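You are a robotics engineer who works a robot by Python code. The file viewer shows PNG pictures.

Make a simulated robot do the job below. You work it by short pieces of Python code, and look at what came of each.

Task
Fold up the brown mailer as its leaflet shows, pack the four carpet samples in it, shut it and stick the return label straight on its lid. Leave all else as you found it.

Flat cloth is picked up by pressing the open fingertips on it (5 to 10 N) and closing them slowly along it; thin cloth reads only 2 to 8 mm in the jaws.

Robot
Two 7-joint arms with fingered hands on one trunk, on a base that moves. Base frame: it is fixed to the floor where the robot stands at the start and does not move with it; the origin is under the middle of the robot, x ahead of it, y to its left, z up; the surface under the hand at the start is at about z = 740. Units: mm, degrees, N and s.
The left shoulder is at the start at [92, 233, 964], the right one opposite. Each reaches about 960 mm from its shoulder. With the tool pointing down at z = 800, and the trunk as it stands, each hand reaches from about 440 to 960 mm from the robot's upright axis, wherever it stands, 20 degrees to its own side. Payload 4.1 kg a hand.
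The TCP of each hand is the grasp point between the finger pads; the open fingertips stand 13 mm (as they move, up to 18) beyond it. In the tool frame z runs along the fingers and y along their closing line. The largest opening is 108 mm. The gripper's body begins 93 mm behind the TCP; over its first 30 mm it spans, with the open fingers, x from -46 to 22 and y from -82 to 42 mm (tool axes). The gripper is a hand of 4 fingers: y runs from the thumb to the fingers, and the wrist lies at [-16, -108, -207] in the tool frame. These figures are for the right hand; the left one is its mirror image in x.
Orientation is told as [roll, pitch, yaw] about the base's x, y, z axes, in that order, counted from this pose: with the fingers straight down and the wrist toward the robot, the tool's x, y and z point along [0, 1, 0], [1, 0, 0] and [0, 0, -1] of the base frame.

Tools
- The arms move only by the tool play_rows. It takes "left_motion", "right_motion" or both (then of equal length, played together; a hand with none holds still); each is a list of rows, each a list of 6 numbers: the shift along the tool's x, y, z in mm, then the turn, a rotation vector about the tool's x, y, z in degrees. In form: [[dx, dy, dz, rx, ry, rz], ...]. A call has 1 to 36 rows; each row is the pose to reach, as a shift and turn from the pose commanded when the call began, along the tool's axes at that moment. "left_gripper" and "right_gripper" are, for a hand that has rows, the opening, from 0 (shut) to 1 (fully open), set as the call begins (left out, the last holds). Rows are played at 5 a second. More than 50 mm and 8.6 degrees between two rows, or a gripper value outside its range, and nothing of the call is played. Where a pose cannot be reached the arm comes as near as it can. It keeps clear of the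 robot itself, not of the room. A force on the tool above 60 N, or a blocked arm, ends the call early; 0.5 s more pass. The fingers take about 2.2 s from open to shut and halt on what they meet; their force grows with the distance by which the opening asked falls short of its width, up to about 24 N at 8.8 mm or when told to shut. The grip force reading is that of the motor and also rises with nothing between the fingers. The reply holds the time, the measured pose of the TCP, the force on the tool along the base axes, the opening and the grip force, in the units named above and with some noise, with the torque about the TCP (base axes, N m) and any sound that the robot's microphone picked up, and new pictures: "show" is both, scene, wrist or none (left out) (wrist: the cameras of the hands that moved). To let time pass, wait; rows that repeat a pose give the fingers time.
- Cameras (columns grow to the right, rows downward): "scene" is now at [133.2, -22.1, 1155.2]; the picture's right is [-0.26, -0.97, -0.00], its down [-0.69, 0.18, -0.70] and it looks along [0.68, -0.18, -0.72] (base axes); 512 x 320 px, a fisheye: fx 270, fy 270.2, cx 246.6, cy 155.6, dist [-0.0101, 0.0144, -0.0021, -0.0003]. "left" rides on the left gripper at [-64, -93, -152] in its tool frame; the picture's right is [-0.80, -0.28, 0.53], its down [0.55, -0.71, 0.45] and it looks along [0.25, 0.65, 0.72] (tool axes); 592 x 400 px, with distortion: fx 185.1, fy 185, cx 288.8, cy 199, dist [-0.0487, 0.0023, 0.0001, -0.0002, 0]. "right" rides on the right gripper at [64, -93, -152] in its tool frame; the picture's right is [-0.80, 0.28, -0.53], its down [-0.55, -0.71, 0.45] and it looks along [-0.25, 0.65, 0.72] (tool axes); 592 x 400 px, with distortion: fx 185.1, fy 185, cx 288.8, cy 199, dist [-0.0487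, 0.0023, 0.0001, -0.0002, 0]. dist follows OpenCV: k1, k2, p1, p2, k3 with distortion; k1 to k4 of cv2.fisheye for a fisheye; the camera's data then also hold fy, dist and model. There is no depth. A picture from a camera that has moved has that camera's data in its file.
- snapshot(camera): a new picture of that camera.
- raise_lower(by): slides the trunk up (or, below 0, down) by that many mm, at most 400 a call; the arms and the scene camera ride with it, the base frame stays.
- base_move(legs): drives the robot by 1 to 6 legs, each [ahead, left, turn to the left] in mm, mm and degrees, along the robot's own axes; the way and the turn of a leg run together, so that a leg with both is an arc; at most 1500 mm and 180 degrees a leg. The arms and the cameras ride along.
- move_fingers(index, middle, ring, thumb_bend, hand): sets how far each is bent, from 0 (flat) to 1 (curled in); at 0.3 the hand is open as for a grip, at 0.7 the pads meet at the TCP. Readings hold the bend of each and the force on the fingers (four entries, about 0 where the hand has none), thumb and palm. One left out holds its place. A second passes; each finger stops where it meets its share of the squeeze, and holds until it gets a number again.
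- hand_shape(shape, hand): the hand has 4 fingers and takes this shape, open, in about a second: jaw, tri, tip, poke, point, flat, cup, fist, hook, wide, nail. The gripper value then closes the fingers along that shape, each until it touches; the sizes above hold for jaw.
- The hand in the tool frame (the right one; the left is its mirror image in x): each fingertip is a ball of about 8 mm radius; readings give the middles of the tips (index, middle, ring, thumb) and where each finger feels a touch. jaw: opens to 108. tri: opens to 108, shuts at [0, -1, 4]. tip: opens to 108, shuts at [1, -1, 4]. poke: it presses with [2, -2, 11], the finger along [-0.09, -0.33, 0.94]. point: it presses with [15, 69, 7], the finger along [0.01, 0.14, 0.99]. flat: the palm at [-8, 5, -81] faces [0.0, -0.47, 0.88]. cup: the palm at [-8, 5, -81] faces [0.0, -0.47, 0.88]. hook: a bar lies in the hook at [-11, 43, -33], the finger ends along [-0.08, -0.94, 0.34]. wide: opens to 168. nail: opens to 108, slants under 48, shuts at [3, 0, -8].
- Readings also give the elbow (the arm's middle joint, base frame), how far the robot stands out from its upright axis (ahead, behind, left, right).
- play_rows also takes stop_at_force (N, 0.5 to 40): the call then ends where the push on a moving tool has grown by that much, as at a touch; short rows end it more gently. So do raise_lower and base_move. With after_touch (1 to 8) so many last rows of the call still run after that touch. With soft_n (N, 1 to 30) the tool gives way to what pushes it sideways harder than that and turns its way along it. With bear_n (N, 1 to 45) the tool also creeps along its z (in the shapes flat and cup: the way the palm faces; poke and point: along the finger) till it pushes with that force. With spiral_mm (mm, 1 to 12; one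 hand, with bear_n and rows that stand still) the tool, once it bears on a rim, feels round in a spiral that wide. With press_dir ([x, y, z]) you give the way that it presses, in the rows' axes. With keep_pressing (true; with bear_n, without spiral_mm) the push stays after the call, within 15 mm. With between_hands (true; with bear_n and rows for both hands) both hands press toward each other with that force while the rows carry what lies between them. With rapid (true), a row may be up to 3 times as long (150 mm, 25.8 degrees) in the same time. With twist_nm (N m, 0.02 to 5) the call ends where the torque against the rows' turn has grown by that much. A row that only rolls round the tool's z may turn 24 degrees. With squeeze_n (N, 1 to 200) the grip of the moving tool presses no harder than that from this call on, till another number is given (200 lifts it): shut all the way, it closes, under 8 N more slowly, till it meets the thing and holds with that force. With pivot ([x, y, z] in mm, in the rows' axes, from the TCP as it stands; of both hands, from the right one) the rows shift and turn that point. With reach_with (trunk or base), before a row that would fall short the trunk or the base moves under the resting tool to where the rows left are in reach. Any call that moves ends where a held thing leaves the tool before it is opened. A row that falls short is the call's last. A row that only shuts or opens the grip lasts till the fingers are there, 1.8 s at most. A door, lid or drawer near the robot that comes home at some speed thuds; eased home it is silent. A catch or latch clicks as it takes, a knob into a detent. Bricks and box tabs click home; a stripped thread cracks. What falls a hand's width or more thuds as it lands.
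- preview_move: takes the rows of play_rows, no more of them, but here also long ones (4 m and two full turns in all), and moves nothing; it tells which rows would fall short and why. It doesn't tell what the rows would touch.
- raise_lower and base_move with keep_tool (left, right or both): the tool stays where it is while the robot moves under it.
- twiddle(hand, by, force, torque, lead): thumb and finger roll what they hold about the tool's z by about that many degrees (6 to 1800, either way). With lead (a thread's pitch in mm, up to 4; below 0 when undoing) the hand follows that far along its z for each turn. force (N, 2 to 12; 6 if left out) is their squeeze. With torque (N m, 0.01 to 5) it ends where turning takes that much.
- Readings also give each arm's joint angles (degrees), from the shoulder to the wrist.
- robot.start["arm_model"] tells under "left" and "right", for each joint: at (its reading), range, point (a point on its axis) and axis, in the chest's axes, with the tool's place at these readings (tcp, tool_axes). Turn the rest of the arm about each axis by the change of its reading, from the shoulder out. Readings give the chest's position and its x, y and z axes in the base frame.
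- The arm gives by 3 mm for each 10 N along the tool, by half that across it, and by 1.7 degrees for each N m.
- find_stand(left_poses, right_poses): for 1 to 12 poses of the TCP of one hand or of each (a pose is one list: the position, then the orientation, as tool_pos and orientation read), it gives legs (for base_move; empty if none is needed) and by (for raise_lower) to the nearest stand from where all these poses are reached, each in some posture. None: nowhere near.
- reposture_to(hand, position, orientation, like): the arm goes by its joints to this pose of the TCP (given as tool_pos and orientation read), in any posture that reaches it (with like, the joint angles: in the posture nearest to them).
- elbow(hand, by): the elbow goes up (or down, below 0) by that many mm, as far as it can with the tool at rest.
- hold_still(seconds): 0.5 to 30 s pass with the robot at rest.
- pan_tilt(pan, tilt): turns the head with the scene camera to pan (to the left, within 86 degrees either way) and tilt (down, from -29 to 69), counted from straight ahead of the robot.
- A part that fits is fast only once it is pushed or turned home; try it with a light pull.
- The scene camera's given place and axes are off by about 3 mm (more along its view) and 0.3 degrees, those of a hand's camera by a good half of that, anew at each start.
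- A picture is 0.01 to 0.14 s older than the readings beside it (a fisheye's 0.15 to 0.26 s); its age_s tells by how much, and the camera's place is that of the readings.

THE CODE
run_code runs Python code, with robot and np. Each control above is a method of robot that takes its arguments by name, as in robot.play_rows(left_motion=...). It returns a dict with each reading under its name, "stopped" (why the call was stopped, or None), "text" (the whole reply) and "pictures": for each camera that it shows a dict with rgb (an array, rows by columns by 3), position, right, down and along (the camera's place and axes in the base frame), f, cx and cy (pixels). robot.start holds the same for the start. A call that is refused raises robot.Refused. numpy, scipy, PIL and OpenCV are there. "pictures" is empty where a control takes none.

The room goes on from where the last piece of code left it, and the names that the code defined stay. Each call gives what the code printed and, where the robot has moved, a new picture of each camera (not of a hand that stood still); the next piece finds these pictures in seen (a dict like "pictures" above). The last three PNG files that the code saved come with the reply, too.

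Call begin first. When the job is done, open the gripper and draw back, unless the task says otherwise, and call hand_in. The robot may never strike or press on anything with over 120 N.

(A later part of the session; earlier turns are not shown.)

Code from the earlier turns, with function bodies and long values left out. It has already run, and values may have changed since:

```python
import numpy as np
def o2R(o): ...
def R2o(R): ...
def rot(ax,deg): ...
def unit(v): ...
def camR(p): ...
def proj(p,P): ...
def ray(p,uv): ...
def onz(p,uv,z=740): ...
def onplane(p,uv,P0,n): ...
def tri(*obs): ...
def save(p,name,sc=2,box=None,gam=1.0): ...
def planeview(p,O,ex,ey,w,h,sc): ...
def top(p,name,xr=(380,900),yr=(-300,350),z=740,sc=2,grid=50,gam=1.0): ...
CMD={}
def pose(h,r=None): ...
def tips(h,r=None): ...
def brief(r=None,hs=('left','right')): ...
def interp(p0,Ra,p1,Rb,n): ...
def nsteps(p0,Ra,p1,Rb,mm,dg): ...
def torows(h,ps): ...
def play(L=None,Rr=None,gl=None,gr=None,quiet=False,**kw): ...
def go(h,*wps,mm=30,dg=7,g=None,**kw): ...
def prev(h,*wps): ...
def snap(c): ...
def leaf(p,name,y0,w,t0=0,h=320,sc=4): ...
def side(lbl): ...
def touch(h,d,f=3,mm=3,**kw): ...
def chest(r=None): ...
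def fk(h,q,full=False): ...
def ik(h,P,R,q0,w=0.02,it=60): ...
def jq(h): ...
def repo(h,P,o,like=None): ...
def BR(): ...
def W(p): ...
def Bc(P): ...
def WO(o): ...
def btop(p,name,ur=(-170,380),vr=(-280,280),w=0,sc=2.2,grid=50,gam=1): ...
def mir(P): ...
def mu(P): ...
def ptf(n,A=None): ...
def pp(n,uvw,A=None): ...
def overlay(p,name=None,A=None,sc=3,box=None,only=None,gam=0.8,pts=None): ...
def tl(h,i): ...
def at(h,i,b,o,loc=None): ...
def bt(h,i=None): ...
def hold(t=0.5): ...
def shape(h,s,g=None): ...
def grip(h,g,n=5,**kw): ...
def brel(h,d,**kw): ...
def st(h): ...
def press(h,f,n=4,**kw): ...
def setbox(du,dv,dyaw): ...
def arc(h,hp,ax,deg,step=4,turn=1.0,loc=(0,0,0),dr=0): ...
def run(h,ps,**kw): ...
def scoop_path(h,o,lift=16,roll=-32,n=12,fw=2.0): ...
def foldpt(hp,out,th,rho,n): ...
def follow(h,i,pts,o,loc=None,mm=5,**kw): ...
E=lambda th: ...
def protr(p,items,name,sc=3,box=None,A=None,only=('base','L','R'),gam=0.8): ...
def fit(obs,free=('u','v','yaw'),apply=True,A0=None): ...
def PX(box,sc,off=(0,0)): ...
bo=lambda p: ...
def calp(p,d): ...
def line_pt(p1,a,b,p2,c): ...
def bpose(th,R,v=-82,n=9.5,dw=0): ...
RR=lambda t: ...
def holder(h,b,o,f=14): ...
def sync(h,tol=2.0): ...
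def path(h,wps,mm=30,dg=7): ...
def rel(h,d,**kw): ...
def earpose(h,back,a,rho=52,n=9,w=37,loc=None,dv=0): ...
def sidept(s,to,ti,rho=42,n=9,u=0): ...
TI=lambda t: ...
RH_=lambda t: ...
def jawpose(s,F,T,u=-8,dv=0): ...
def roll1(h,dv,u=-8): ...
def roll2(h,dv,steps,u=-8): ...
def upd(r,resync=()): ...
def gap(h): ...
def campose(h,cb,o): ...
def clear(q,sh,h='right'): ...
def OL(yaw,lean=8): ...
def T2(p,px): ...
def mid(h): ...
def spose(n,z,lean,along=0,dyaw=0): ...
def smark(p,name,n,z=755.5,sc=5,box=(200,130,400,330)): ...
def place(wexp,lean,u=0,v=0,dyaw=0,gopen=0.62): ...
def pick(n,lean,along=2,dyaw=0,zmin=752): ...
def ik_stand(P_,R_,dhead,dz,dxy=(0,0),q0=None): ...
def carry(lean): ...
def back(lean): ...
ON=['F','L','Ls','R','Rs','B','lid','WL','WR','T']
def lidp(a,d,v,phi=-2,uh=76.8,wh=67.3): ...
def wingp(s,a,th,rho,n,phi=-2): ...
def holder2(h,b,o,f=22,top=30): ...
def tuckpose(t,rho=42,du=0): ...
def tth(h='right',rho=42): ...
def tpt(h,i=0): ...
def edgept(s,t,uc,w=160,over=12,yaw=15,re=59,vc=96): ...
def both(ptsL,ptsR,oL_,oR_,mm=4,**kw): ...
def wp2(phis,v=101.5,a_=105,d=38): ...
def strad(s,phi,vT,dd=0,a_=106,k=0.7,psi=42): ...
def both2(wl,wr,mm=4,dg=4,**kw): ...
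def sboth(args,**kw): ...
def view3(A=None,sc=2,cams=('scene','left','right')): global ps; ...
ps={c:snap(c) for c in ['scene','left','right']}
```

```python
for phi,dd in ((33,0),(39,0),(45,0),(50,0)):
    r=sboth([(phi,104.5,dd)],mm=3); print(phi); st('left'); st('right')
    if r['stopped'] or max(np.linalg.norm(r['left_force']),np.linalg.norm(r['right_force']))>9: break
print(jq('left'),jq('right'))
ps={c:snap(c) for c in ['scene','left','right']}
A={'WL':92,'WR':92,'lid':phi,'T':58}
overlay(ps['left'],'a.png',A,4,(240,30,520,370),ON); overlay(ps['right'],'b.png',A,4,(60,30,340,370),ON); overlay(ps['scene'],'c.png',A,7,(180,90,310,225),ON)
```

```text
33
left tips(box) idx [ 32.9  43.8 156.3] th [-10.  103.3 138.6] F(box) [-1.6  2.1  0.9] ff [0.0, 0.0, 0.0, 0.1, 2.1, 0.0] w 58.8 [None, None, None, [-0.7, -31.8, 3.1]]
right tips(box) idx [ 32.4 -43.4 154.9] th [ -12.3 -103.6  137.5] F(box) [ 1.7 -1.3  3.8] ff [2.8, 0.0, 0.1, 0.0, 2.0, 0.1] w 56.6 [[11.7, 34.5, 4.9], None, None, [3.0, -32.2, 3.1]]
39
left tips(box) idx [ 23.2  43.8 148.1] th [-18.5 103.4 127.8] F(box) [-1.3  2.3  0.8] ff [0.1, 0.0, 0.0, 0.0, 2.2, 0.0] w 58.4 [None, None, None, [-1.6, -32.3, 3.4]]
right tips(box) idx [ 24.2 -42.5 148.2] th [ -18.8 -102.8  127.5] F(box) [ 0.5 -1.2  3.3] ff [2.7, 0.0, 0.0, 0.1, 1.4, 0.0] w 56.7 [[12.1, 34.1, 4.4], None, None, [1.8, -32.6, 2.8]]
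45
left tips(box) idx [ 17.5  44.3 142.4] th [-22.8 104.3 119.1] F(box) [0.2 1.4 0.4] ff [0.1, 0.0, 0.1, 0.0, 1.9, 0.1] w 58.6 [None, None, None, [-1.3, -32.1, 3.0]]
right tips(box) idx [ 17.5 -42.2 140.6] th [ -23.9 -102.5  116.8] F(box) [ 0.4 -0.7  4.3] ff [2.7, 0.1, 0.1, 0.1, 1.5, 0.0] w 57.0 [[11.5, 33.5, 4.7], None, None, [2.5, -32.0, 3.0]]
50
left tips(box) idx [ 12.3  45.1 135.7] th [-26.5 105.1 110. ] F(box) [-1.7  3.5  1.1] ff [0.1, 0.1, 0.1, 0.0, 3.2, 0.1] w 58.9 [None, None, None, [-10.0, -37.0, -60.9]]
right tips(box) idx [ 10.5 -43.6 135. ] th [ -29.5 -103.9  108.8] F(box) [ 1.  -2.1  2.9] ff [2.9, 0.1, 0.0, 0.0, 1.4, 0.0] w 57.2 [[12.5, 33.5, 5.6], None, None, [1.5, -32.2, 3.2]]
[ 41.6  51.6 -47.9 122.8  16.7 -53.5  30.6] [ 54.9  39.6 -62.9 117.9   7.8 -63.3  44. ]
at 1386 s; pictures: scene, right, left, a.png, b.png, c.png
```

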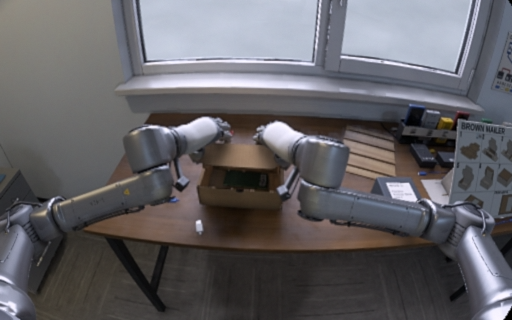

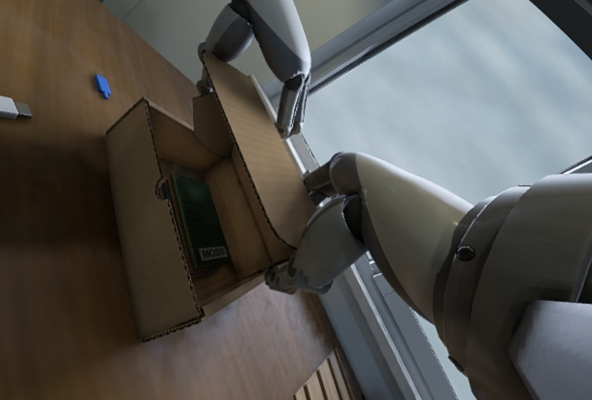

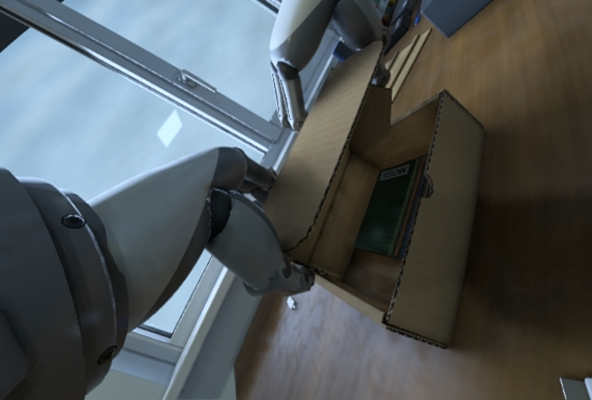

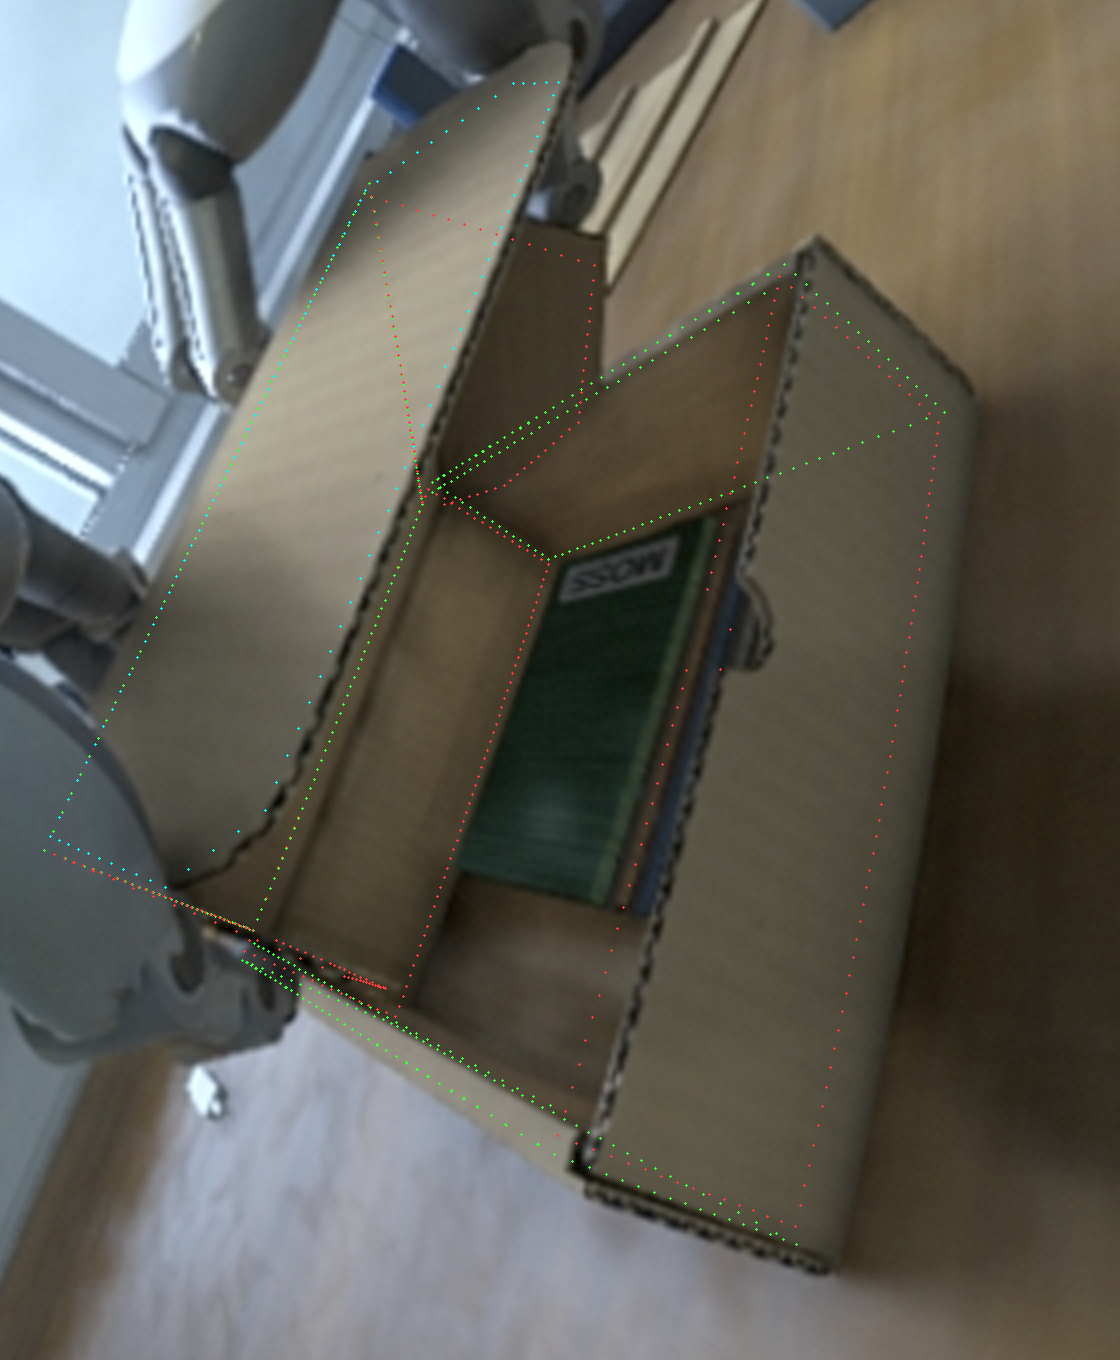

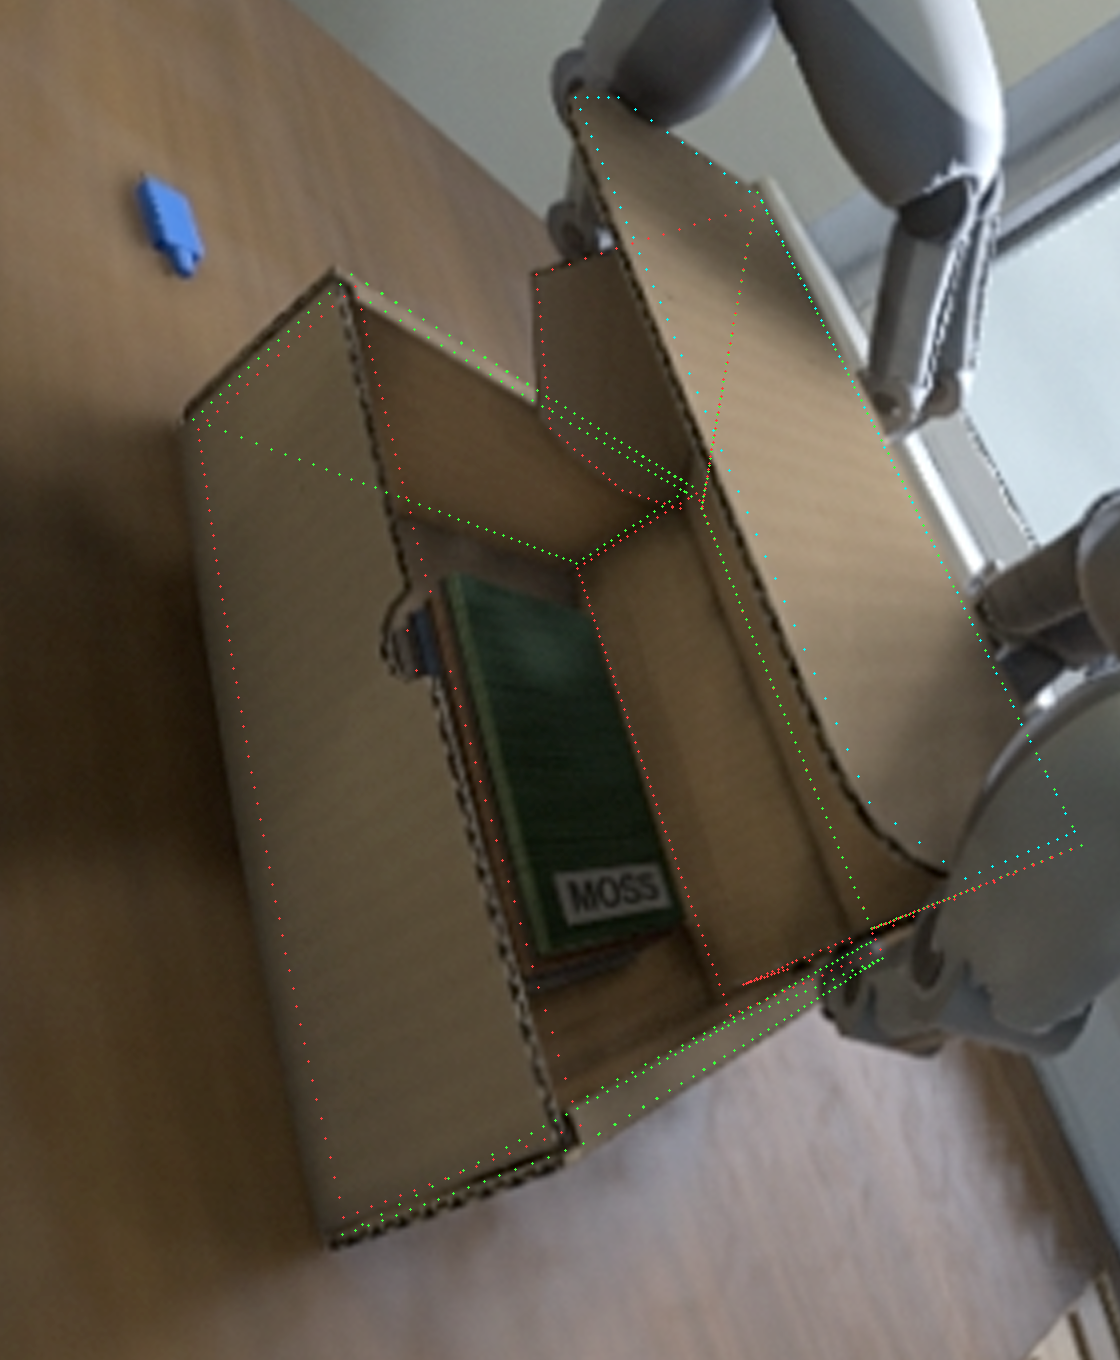

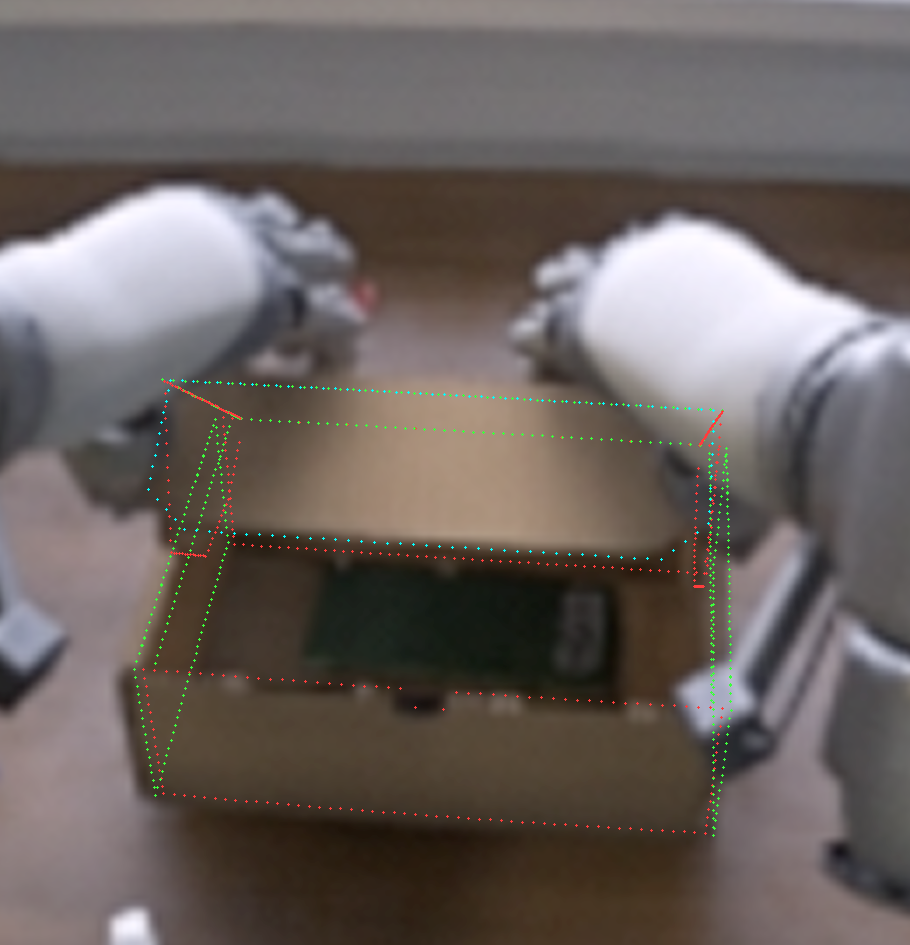

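```python
setbox(-4,0,0)
for phi,vT,dd in ((51,107,0),(56,109,0),(60,110,0)):
    r=sboth([(phi,vT,dd)],mm=3); print(phi); st('left'); st('right')
    if r['stopped'] or max(np.linalg.norm(r['left_force']),np.linalg.norm(r['right_force']))>9: break
print(jq('left'),jq('right'))
ps={c:snap(c) for c in ['scene','left','right']}
A={'WL':89,'WR':89,'lid':phi,'T':62}
overlay(ps['left'],'a.png',A,3,(240,10,540,370),ON); overlay(ps['right'],'b.png',A,3,(40,10,340,370),ON); overlay(ps['scene'],'c.png',A,7,(180,90,310,225),ON)
```

```text
{'O': array([575.8, 127.3, 743. ]), 'yaw': np.float64(-0.7581096602033153)}
51
left tips(box) idx [ 12.2  47.3 133.9] th [-25.7 105.7 108.6] F(box) [-0.1  0.5 -0.8] ff [0.1, 0.0, 0.0, 0.1, 0.8, 0.0] w 57.9 [None, None, None, [-1.7, -30.8, 3.1]]
right tips(box) idx [ 10.8 -46.3 133.3] th [ -29.4 -107.1  105.6] F(box) [0.9 0.1 3.5] ff [2.8, 0.1, 0.0, 0.1, 1.2, 0.1] w 57.3 [[11.3, 34.3, 4.3], None, None, [2.3, -31.5, 3.1]]
56
left tips(box) idx [  5.6  48.3 126.5] th [-31.7 108.   98.5] F(box) [ 0.2  0.4 -0.2] ff [0.2, 0.0, 0.0, 0.0, 0.4, 0.1] w 58.2 [None, None, None, [-2.9, -32.1, 3.5]]
right tips(box) idx [  7.2 -48.3 127. ] th [ -31.2 -109.1   96.7] F(box) [-0.1  0.7  1.4] ff [2.7, 0.0, 0.0, 0.0, 0.8, 0.1] w 57.3 [[12.7, 34.9, 5.6], None, None, [2.0, -31.7, 2.6]]
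60
left tips(box) idx [  4.   50.4 121.2] th [-31.9 110.2  91.5] F(box) [ 0.3 -0.4 -0.8] ff [0.2, 0.1, 0.1, 0.1, 0.0, 0.0] w 58.7 
right tips(box) idx [  4.2 -48.3 121.4] th [ -32.7 -108.1   89.1] F(box) [0.4 1.6 2.7] ff [2.5, 0.1, 0.0, 0.1, 0.2, 0.0] w 56.5 [[12.3, 34.8, 6.1], None, None, None]
[ 34.4  50.  -46.6 123.7   4.1 -48.8  31. ] [ 49.7  39.4 -64.6 118.5  -5.6 -60.8  45.8]
at 1389 s; pictures: scene, right, left, a.png, b.png, c.png
```

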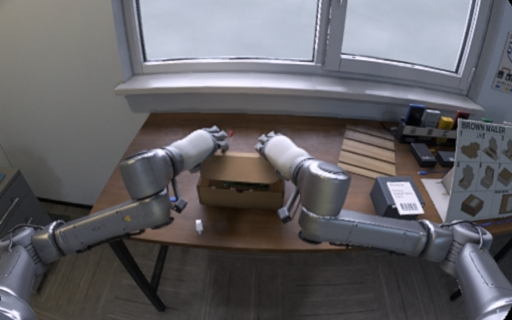

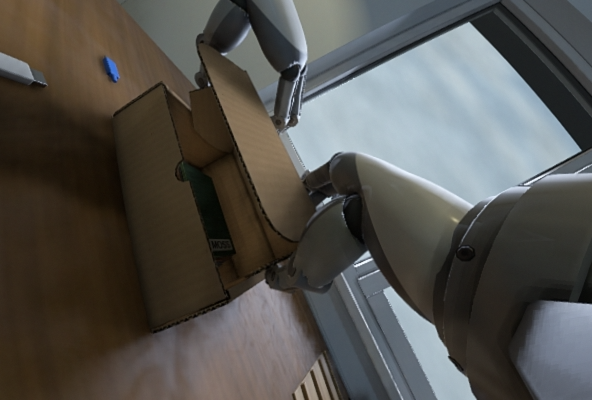

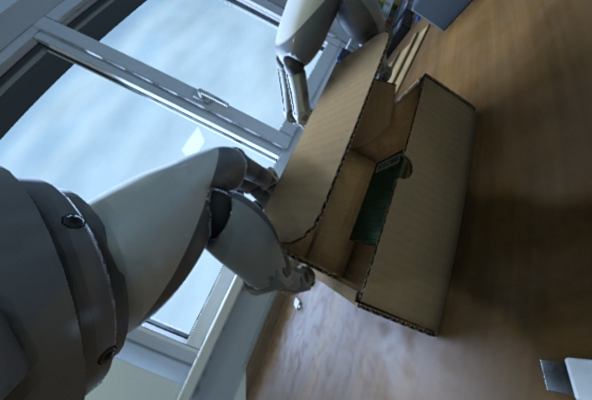

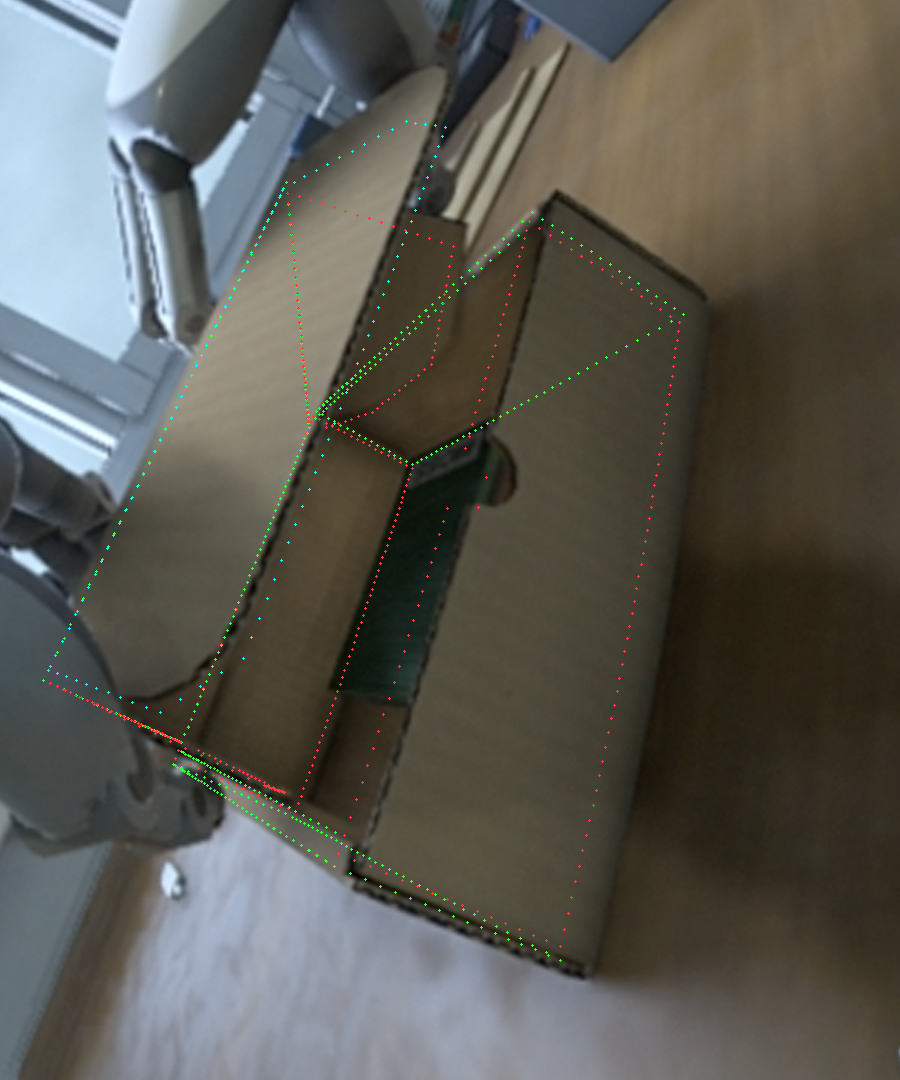

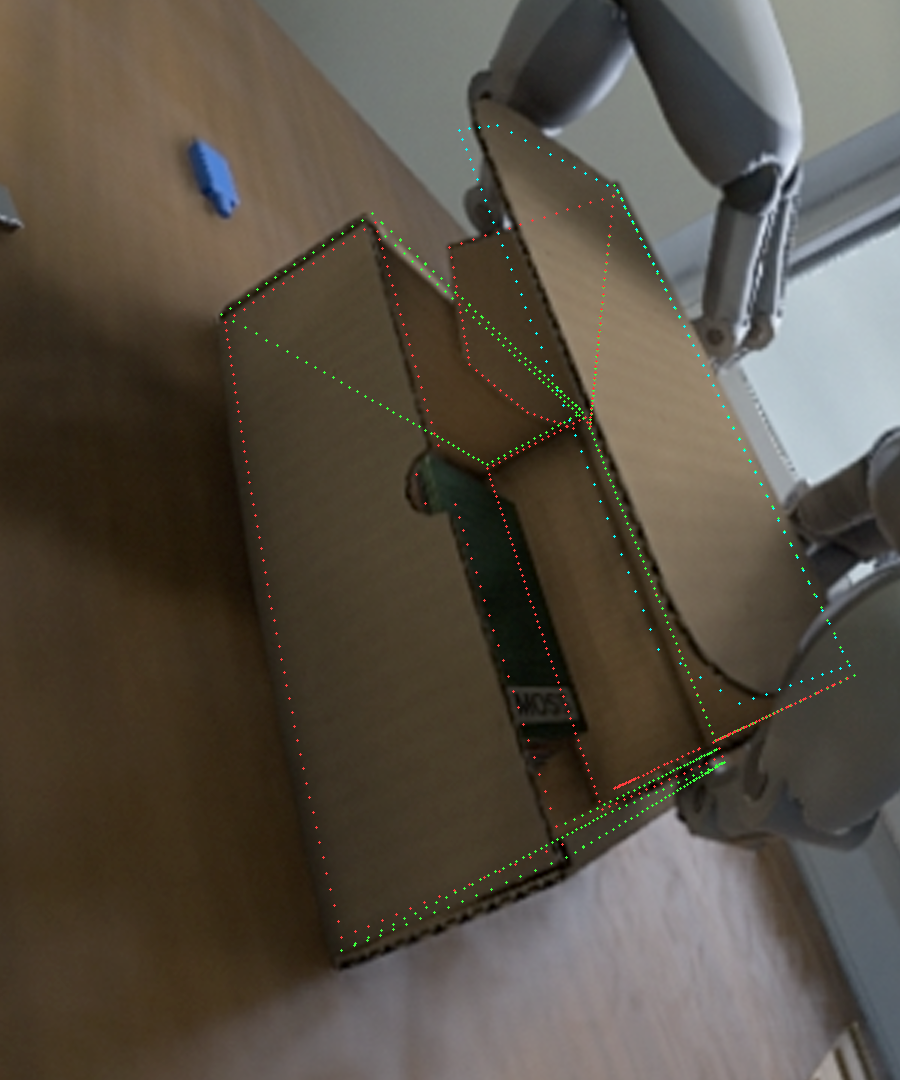

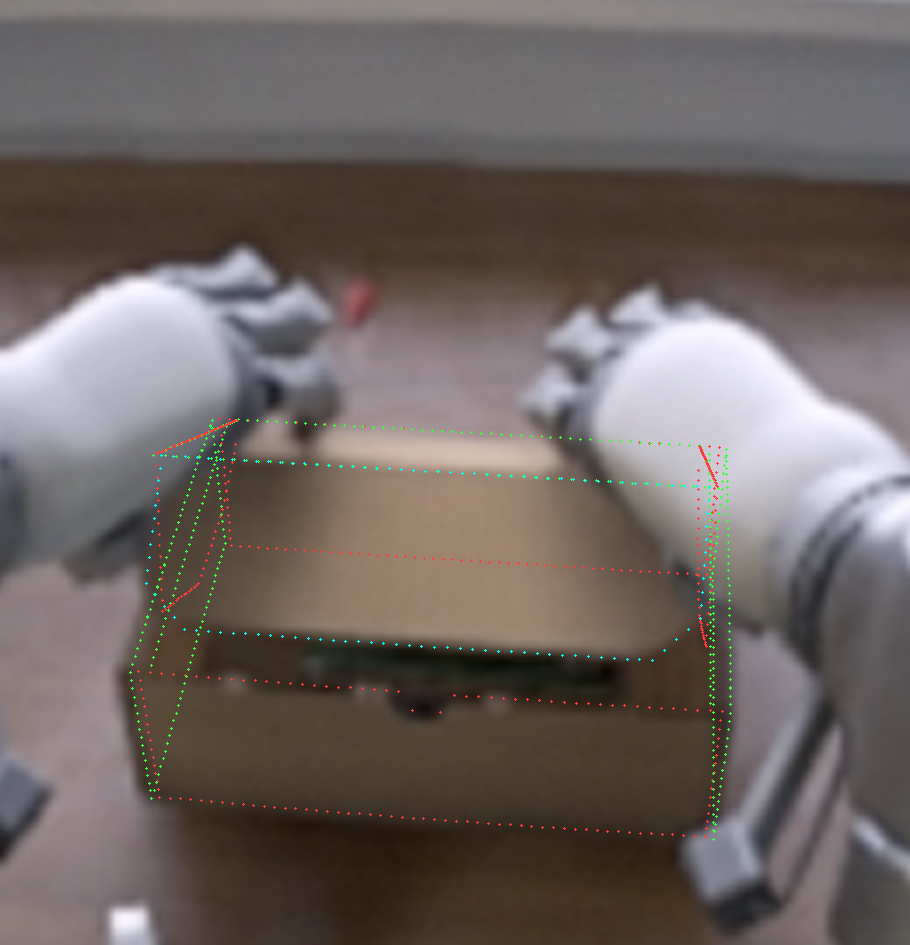

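```python
for phi,vT,dd in ((58,118,0),(52,122,0),(46,124,-1),(41,124,-3)):
    r=sboth([(phi,vT,dd)],mm=3); print(phi); st('left'); st('right')
    if r['right_finger forces'][0]<0.3 and r['left_finger forces'][0]<0.3 and phi<55: break
ps={c:snap(c) for c in ['scene','left','right']}
A={'WL':89,'WR':89,'lid':phi,'T':58}
overlay(ps['left'],'a.png',A,3,(240,10,540,370),ON); overlay(ps['right'],'b.png',A,3,(40,10,340,370),ON)
```

```text
58
left tips(box) idx [  6.7  58.7 125.8] th [-29.7 118.3  96.5] F(box) [ 0.   0.  -0.9] ff [0.1, 0.0, 0.1, 0.0, 0.0, 0.0] w 58.7 
right tips(box) idx [  4.5 -57.7 123. ] th [ -31.4 -117.6   94. ] F(box) [0.3 1.  0.7] ff [1.4, 0.0, 0.0, 0.0, 0.0, 0.1] w 58.0 [[12.9, 32.5, 6.6], None, None, None]
52
left tips(box) idx [ 11.1  62.8 131.4] th [-27.6 122.4 105.2] F(box) [0.3 0.  0.6] ff [0.1, 0.0, 0.0, 0.0, 0.1, 0.1] w 58.7 
right tips(box) idx [  7.4 -62.4 129.6] th [ -29.2 -120.2  104.3] F(box) [0.2 0.1 0.4] ff [0.3, 0.1, 0.0, 0.0, 0.1, 0.0] w 56.8 
46
left tips(box) idx [ 17.   64.4 140.9] th [-23.4 124.1 117.4] F(box) [-0.   0.7  0.2] ff [0.0, 0.1, 0.0, 0.1, 0.0, 0.0] w 58.7 
right tips(box) idx [ 14.7 -64.2 138.5] th [ -24.3 -123.5  116. ] F(box) [0.4 0.7 0. ] ff [0.0, 0.0, 0.1, 0.1, 0.0, 0.0] w 57.8
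at 1393 s; pictures: scene, right, left, a.png, b.png
```

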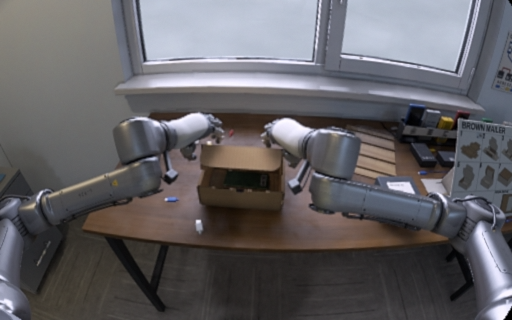

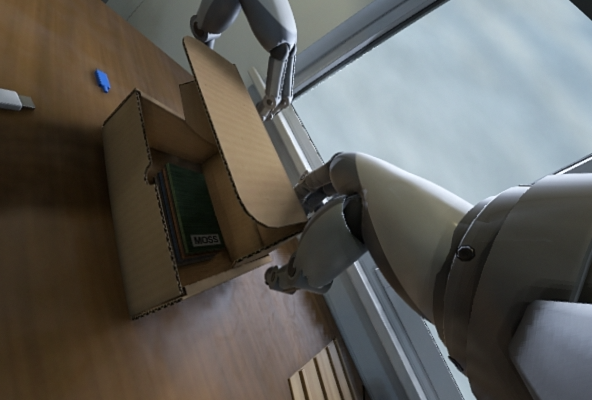

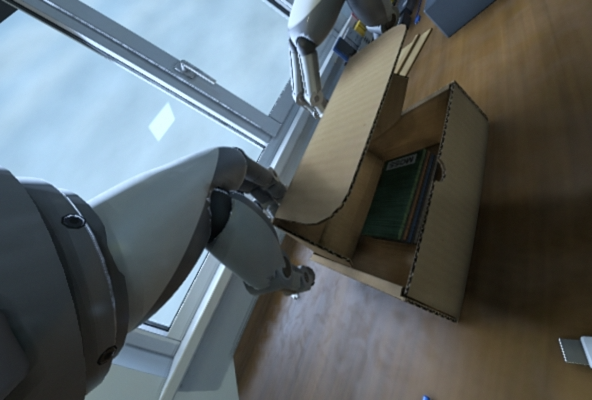

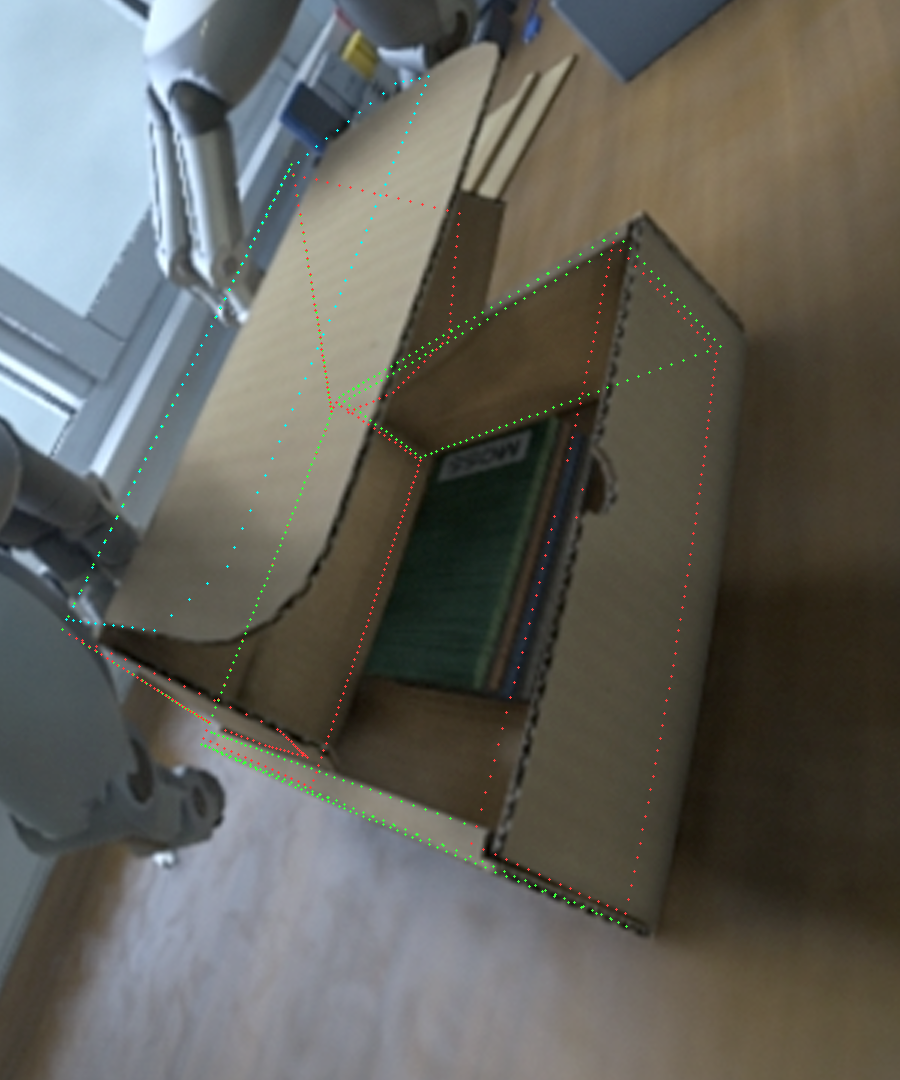

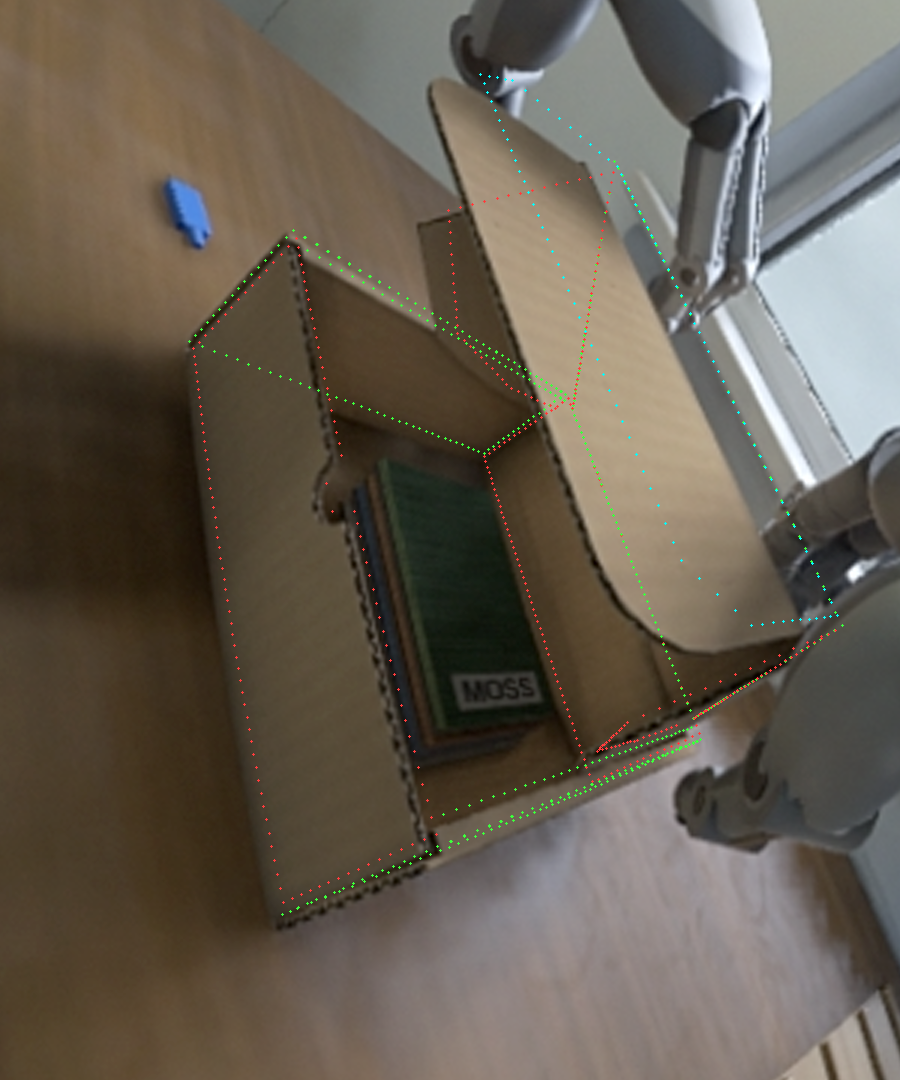

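```python
pl,Rl=CMD['left']; pr,Rr_=CMD['right']
both2([(pl+BR()@[10,25,12],Rl),(pl+BR()@[10,70,40],Rl)],[(pr+BR()@[10,-25,12],Rr_),(pr+BR()@[10,-70,40],Rr_)],mm=12)
st('left');st('right')
ps={c:snap(c) for c in ['scene','left','right']}
A={'WL':88,'WR':88,'lid':53,'T':58}
overlay(ps['left'],'a.png',A,4,(260,20,520,300),ON); overlay(ps['right'],'b.png',A,4,(60,20,320,300),ON); overlay(ps['scene'],'c.png',A,7,(180,90,310,225),ON)
```

```text
left tips(box) idx [ 26.  134.4 179.7] th [-14.4 194.  156.2] F(box) [-0.2 -0.4  0.3] ff [0.0, 0.1, 0.0, 0.0, 0.1, 0.0] w 58.7 
right tips(box) idx [  23.9 -133.   179.8] th [ -15.  -192.4  157.3] F(box) [0.3 0.1 0.2] ff [0.1, 0.0, 0.0, 0.1, 0.1, 0.0] w 57.8
at 1395 s; pictures: scene, right, left, a.png, b.png, c.png
```

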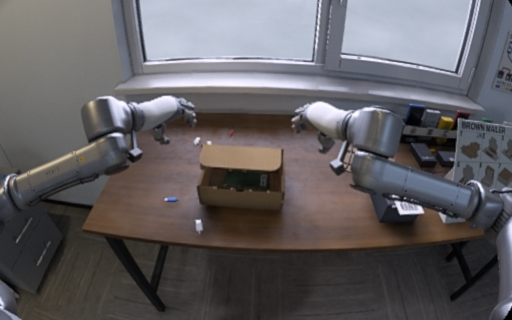

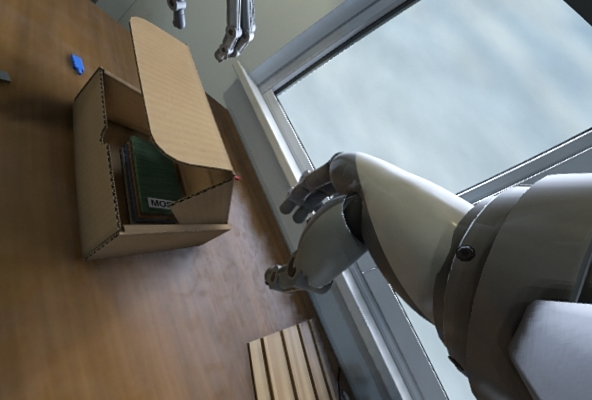

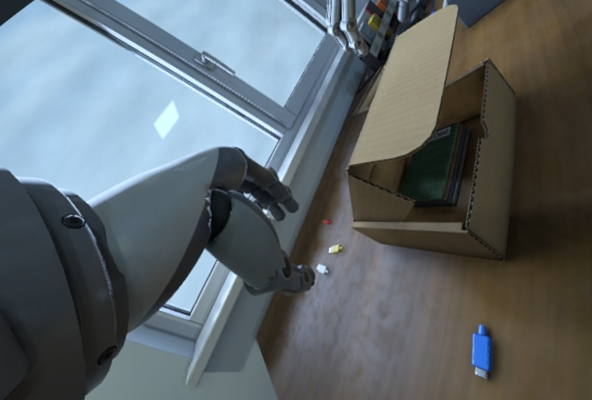

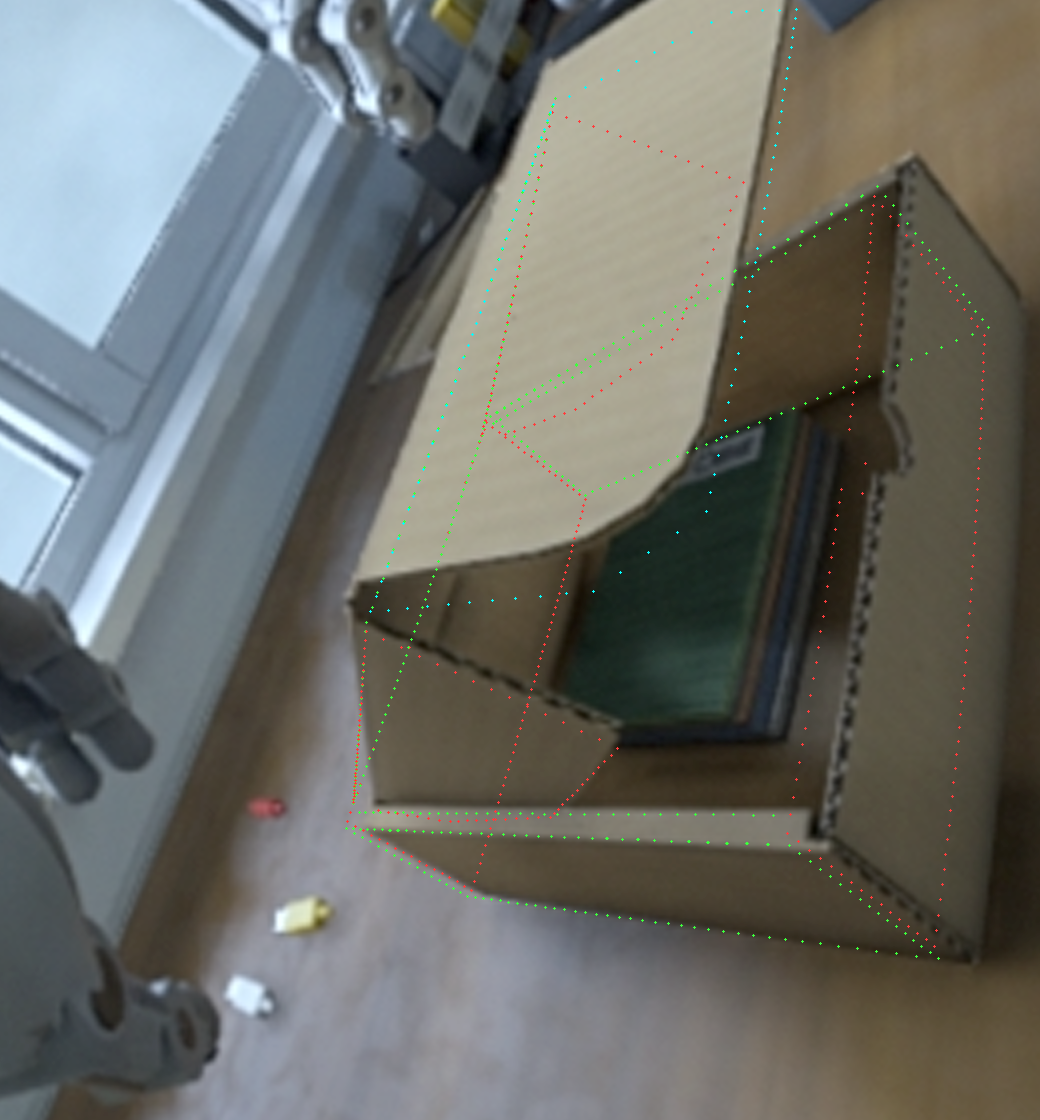

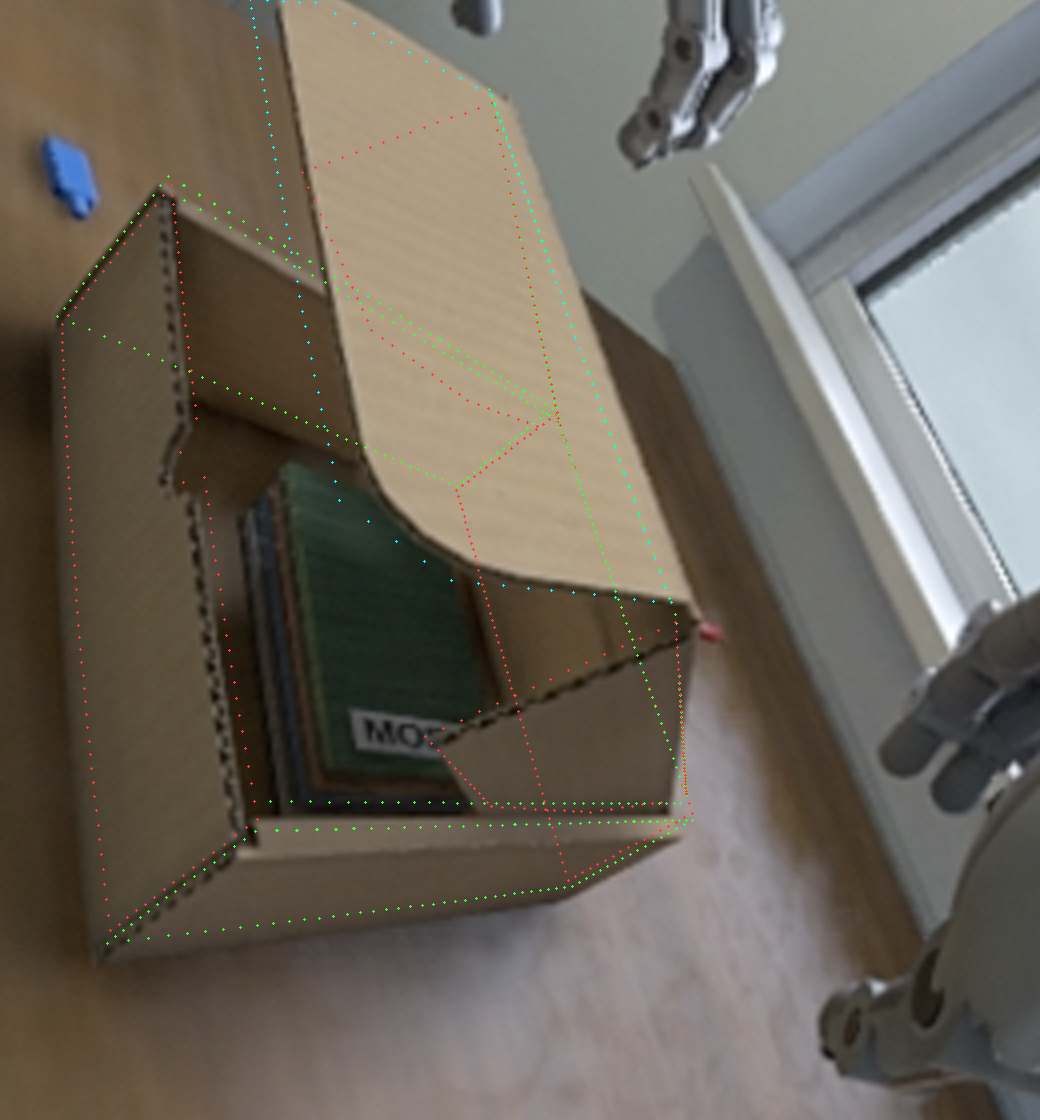

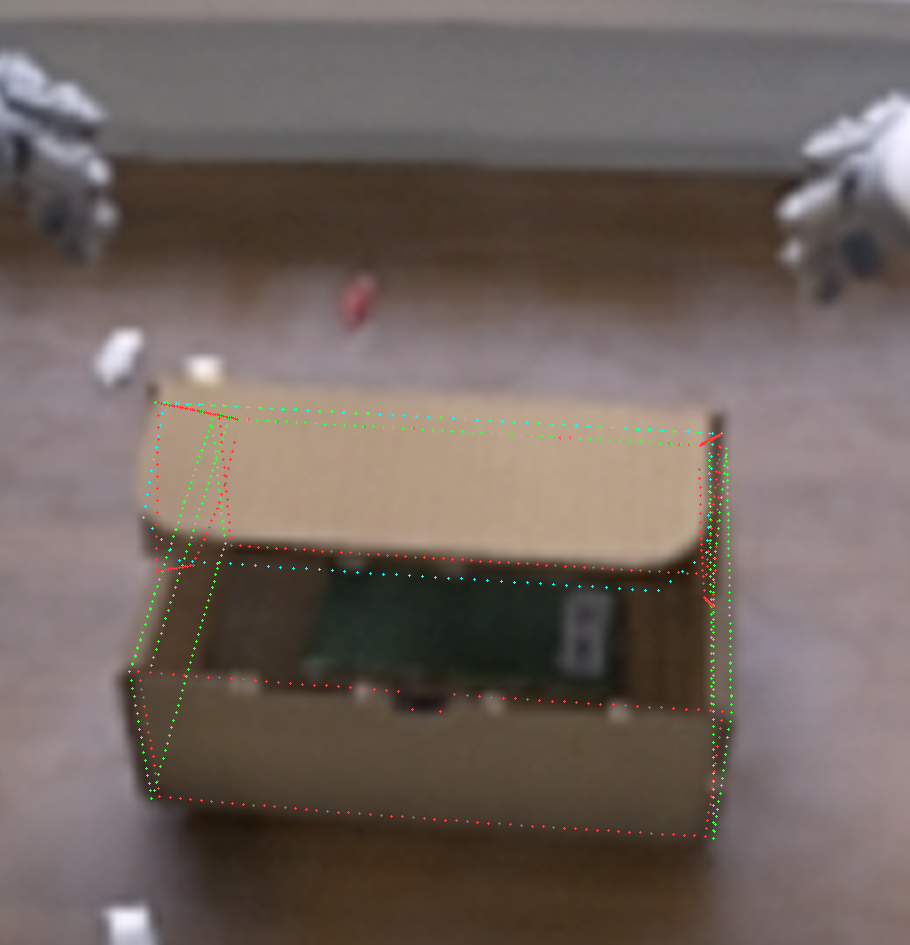

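```python
pxl=lambda x,y:((x+.5)/4-.5+260,(y+.5)/4-.5+20); pxr=lambda x,y:((x+.5)/4-.5+60,(y+.5)/4-.5+20); pxs=lambda x,y:((x+.5)/7-.5+180,(y+.5)/7-.5+90)
pairs={'FtopR':((910,160),(240,840)),'FbotR':((1020,297),(100,955)),'FtopL':((828,838),(165,192)),'FbotL':((975,958),(60,320)),'TcL':((360,583),(500,97)),'TcR':((550,62),(690,605))}
for k,(a,b) in pairs.items():
    X,e=tri((ps['left'],pxl(*a)),(ps['right'],pxr(*b))); print(k,Bc(X),e)
obs=[(ps['left'],pxl(910,160),'F',(-142,-104)),(ps['left'],pxl(828,838),'F',(-142,104)),(ps['left'],pxl(975,958),'F',(-74.5,104)),(ps['left'],pxl(1020,297),'F',(-74.5,-104)),
(ps['right'],pxr(240,840),'F',(-142,-104)),(ps['right'],pxr(165,192),'F',(-142,104)),(ps['right'],pxr(60,320),'F',(-74.5,104)),(ps['right'],pxr(100,955),'F',(-74.5,-104)),
(ps['left'],pxl(360,583),'T',(289,93)),(ps['left'],pxl(550,62),'T',(289,-93)),(ps['right'],pxr(500,97),'T',(289,93)),(ps['right'],pxr(690,605),'T',(289,-93))]
fit(obs,('u','v','yaw','lid'),apply=False,A0={'lid':50,'T':56})
save(ps['left'],'a.png',5,(330,0,520,200),0.8); save(ps['right'],'b.png',5,(60,0,250,200),0.8)
```

```text
FtopR [ -81.8 -110.    69.3] [2.1, 2.1]
FbotR [ -81.8 -111.3    4. ] [3.0, 3.0]
FtopL [-77.4 102.9  63.9] [2.6, 2.6]
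FbotL [-78.4 105.1  -0.7] [3.5, 3.5]
TcL [-37.   88.1 164. ] [1.0, 1.0]
TcR [-41.4 -99.3 167.7] [0.6, 0.6]
{'u': -5.7, 'v': -5.1, 'yaw': -0.8, 'lid': 50.4} res mm [2.9 5.2 6.2 5.3 3.1 2.5 4.5 4.7 0.1 3.8 2.2 0.6]
at 1395 s; pictures: a.png, b.png
```

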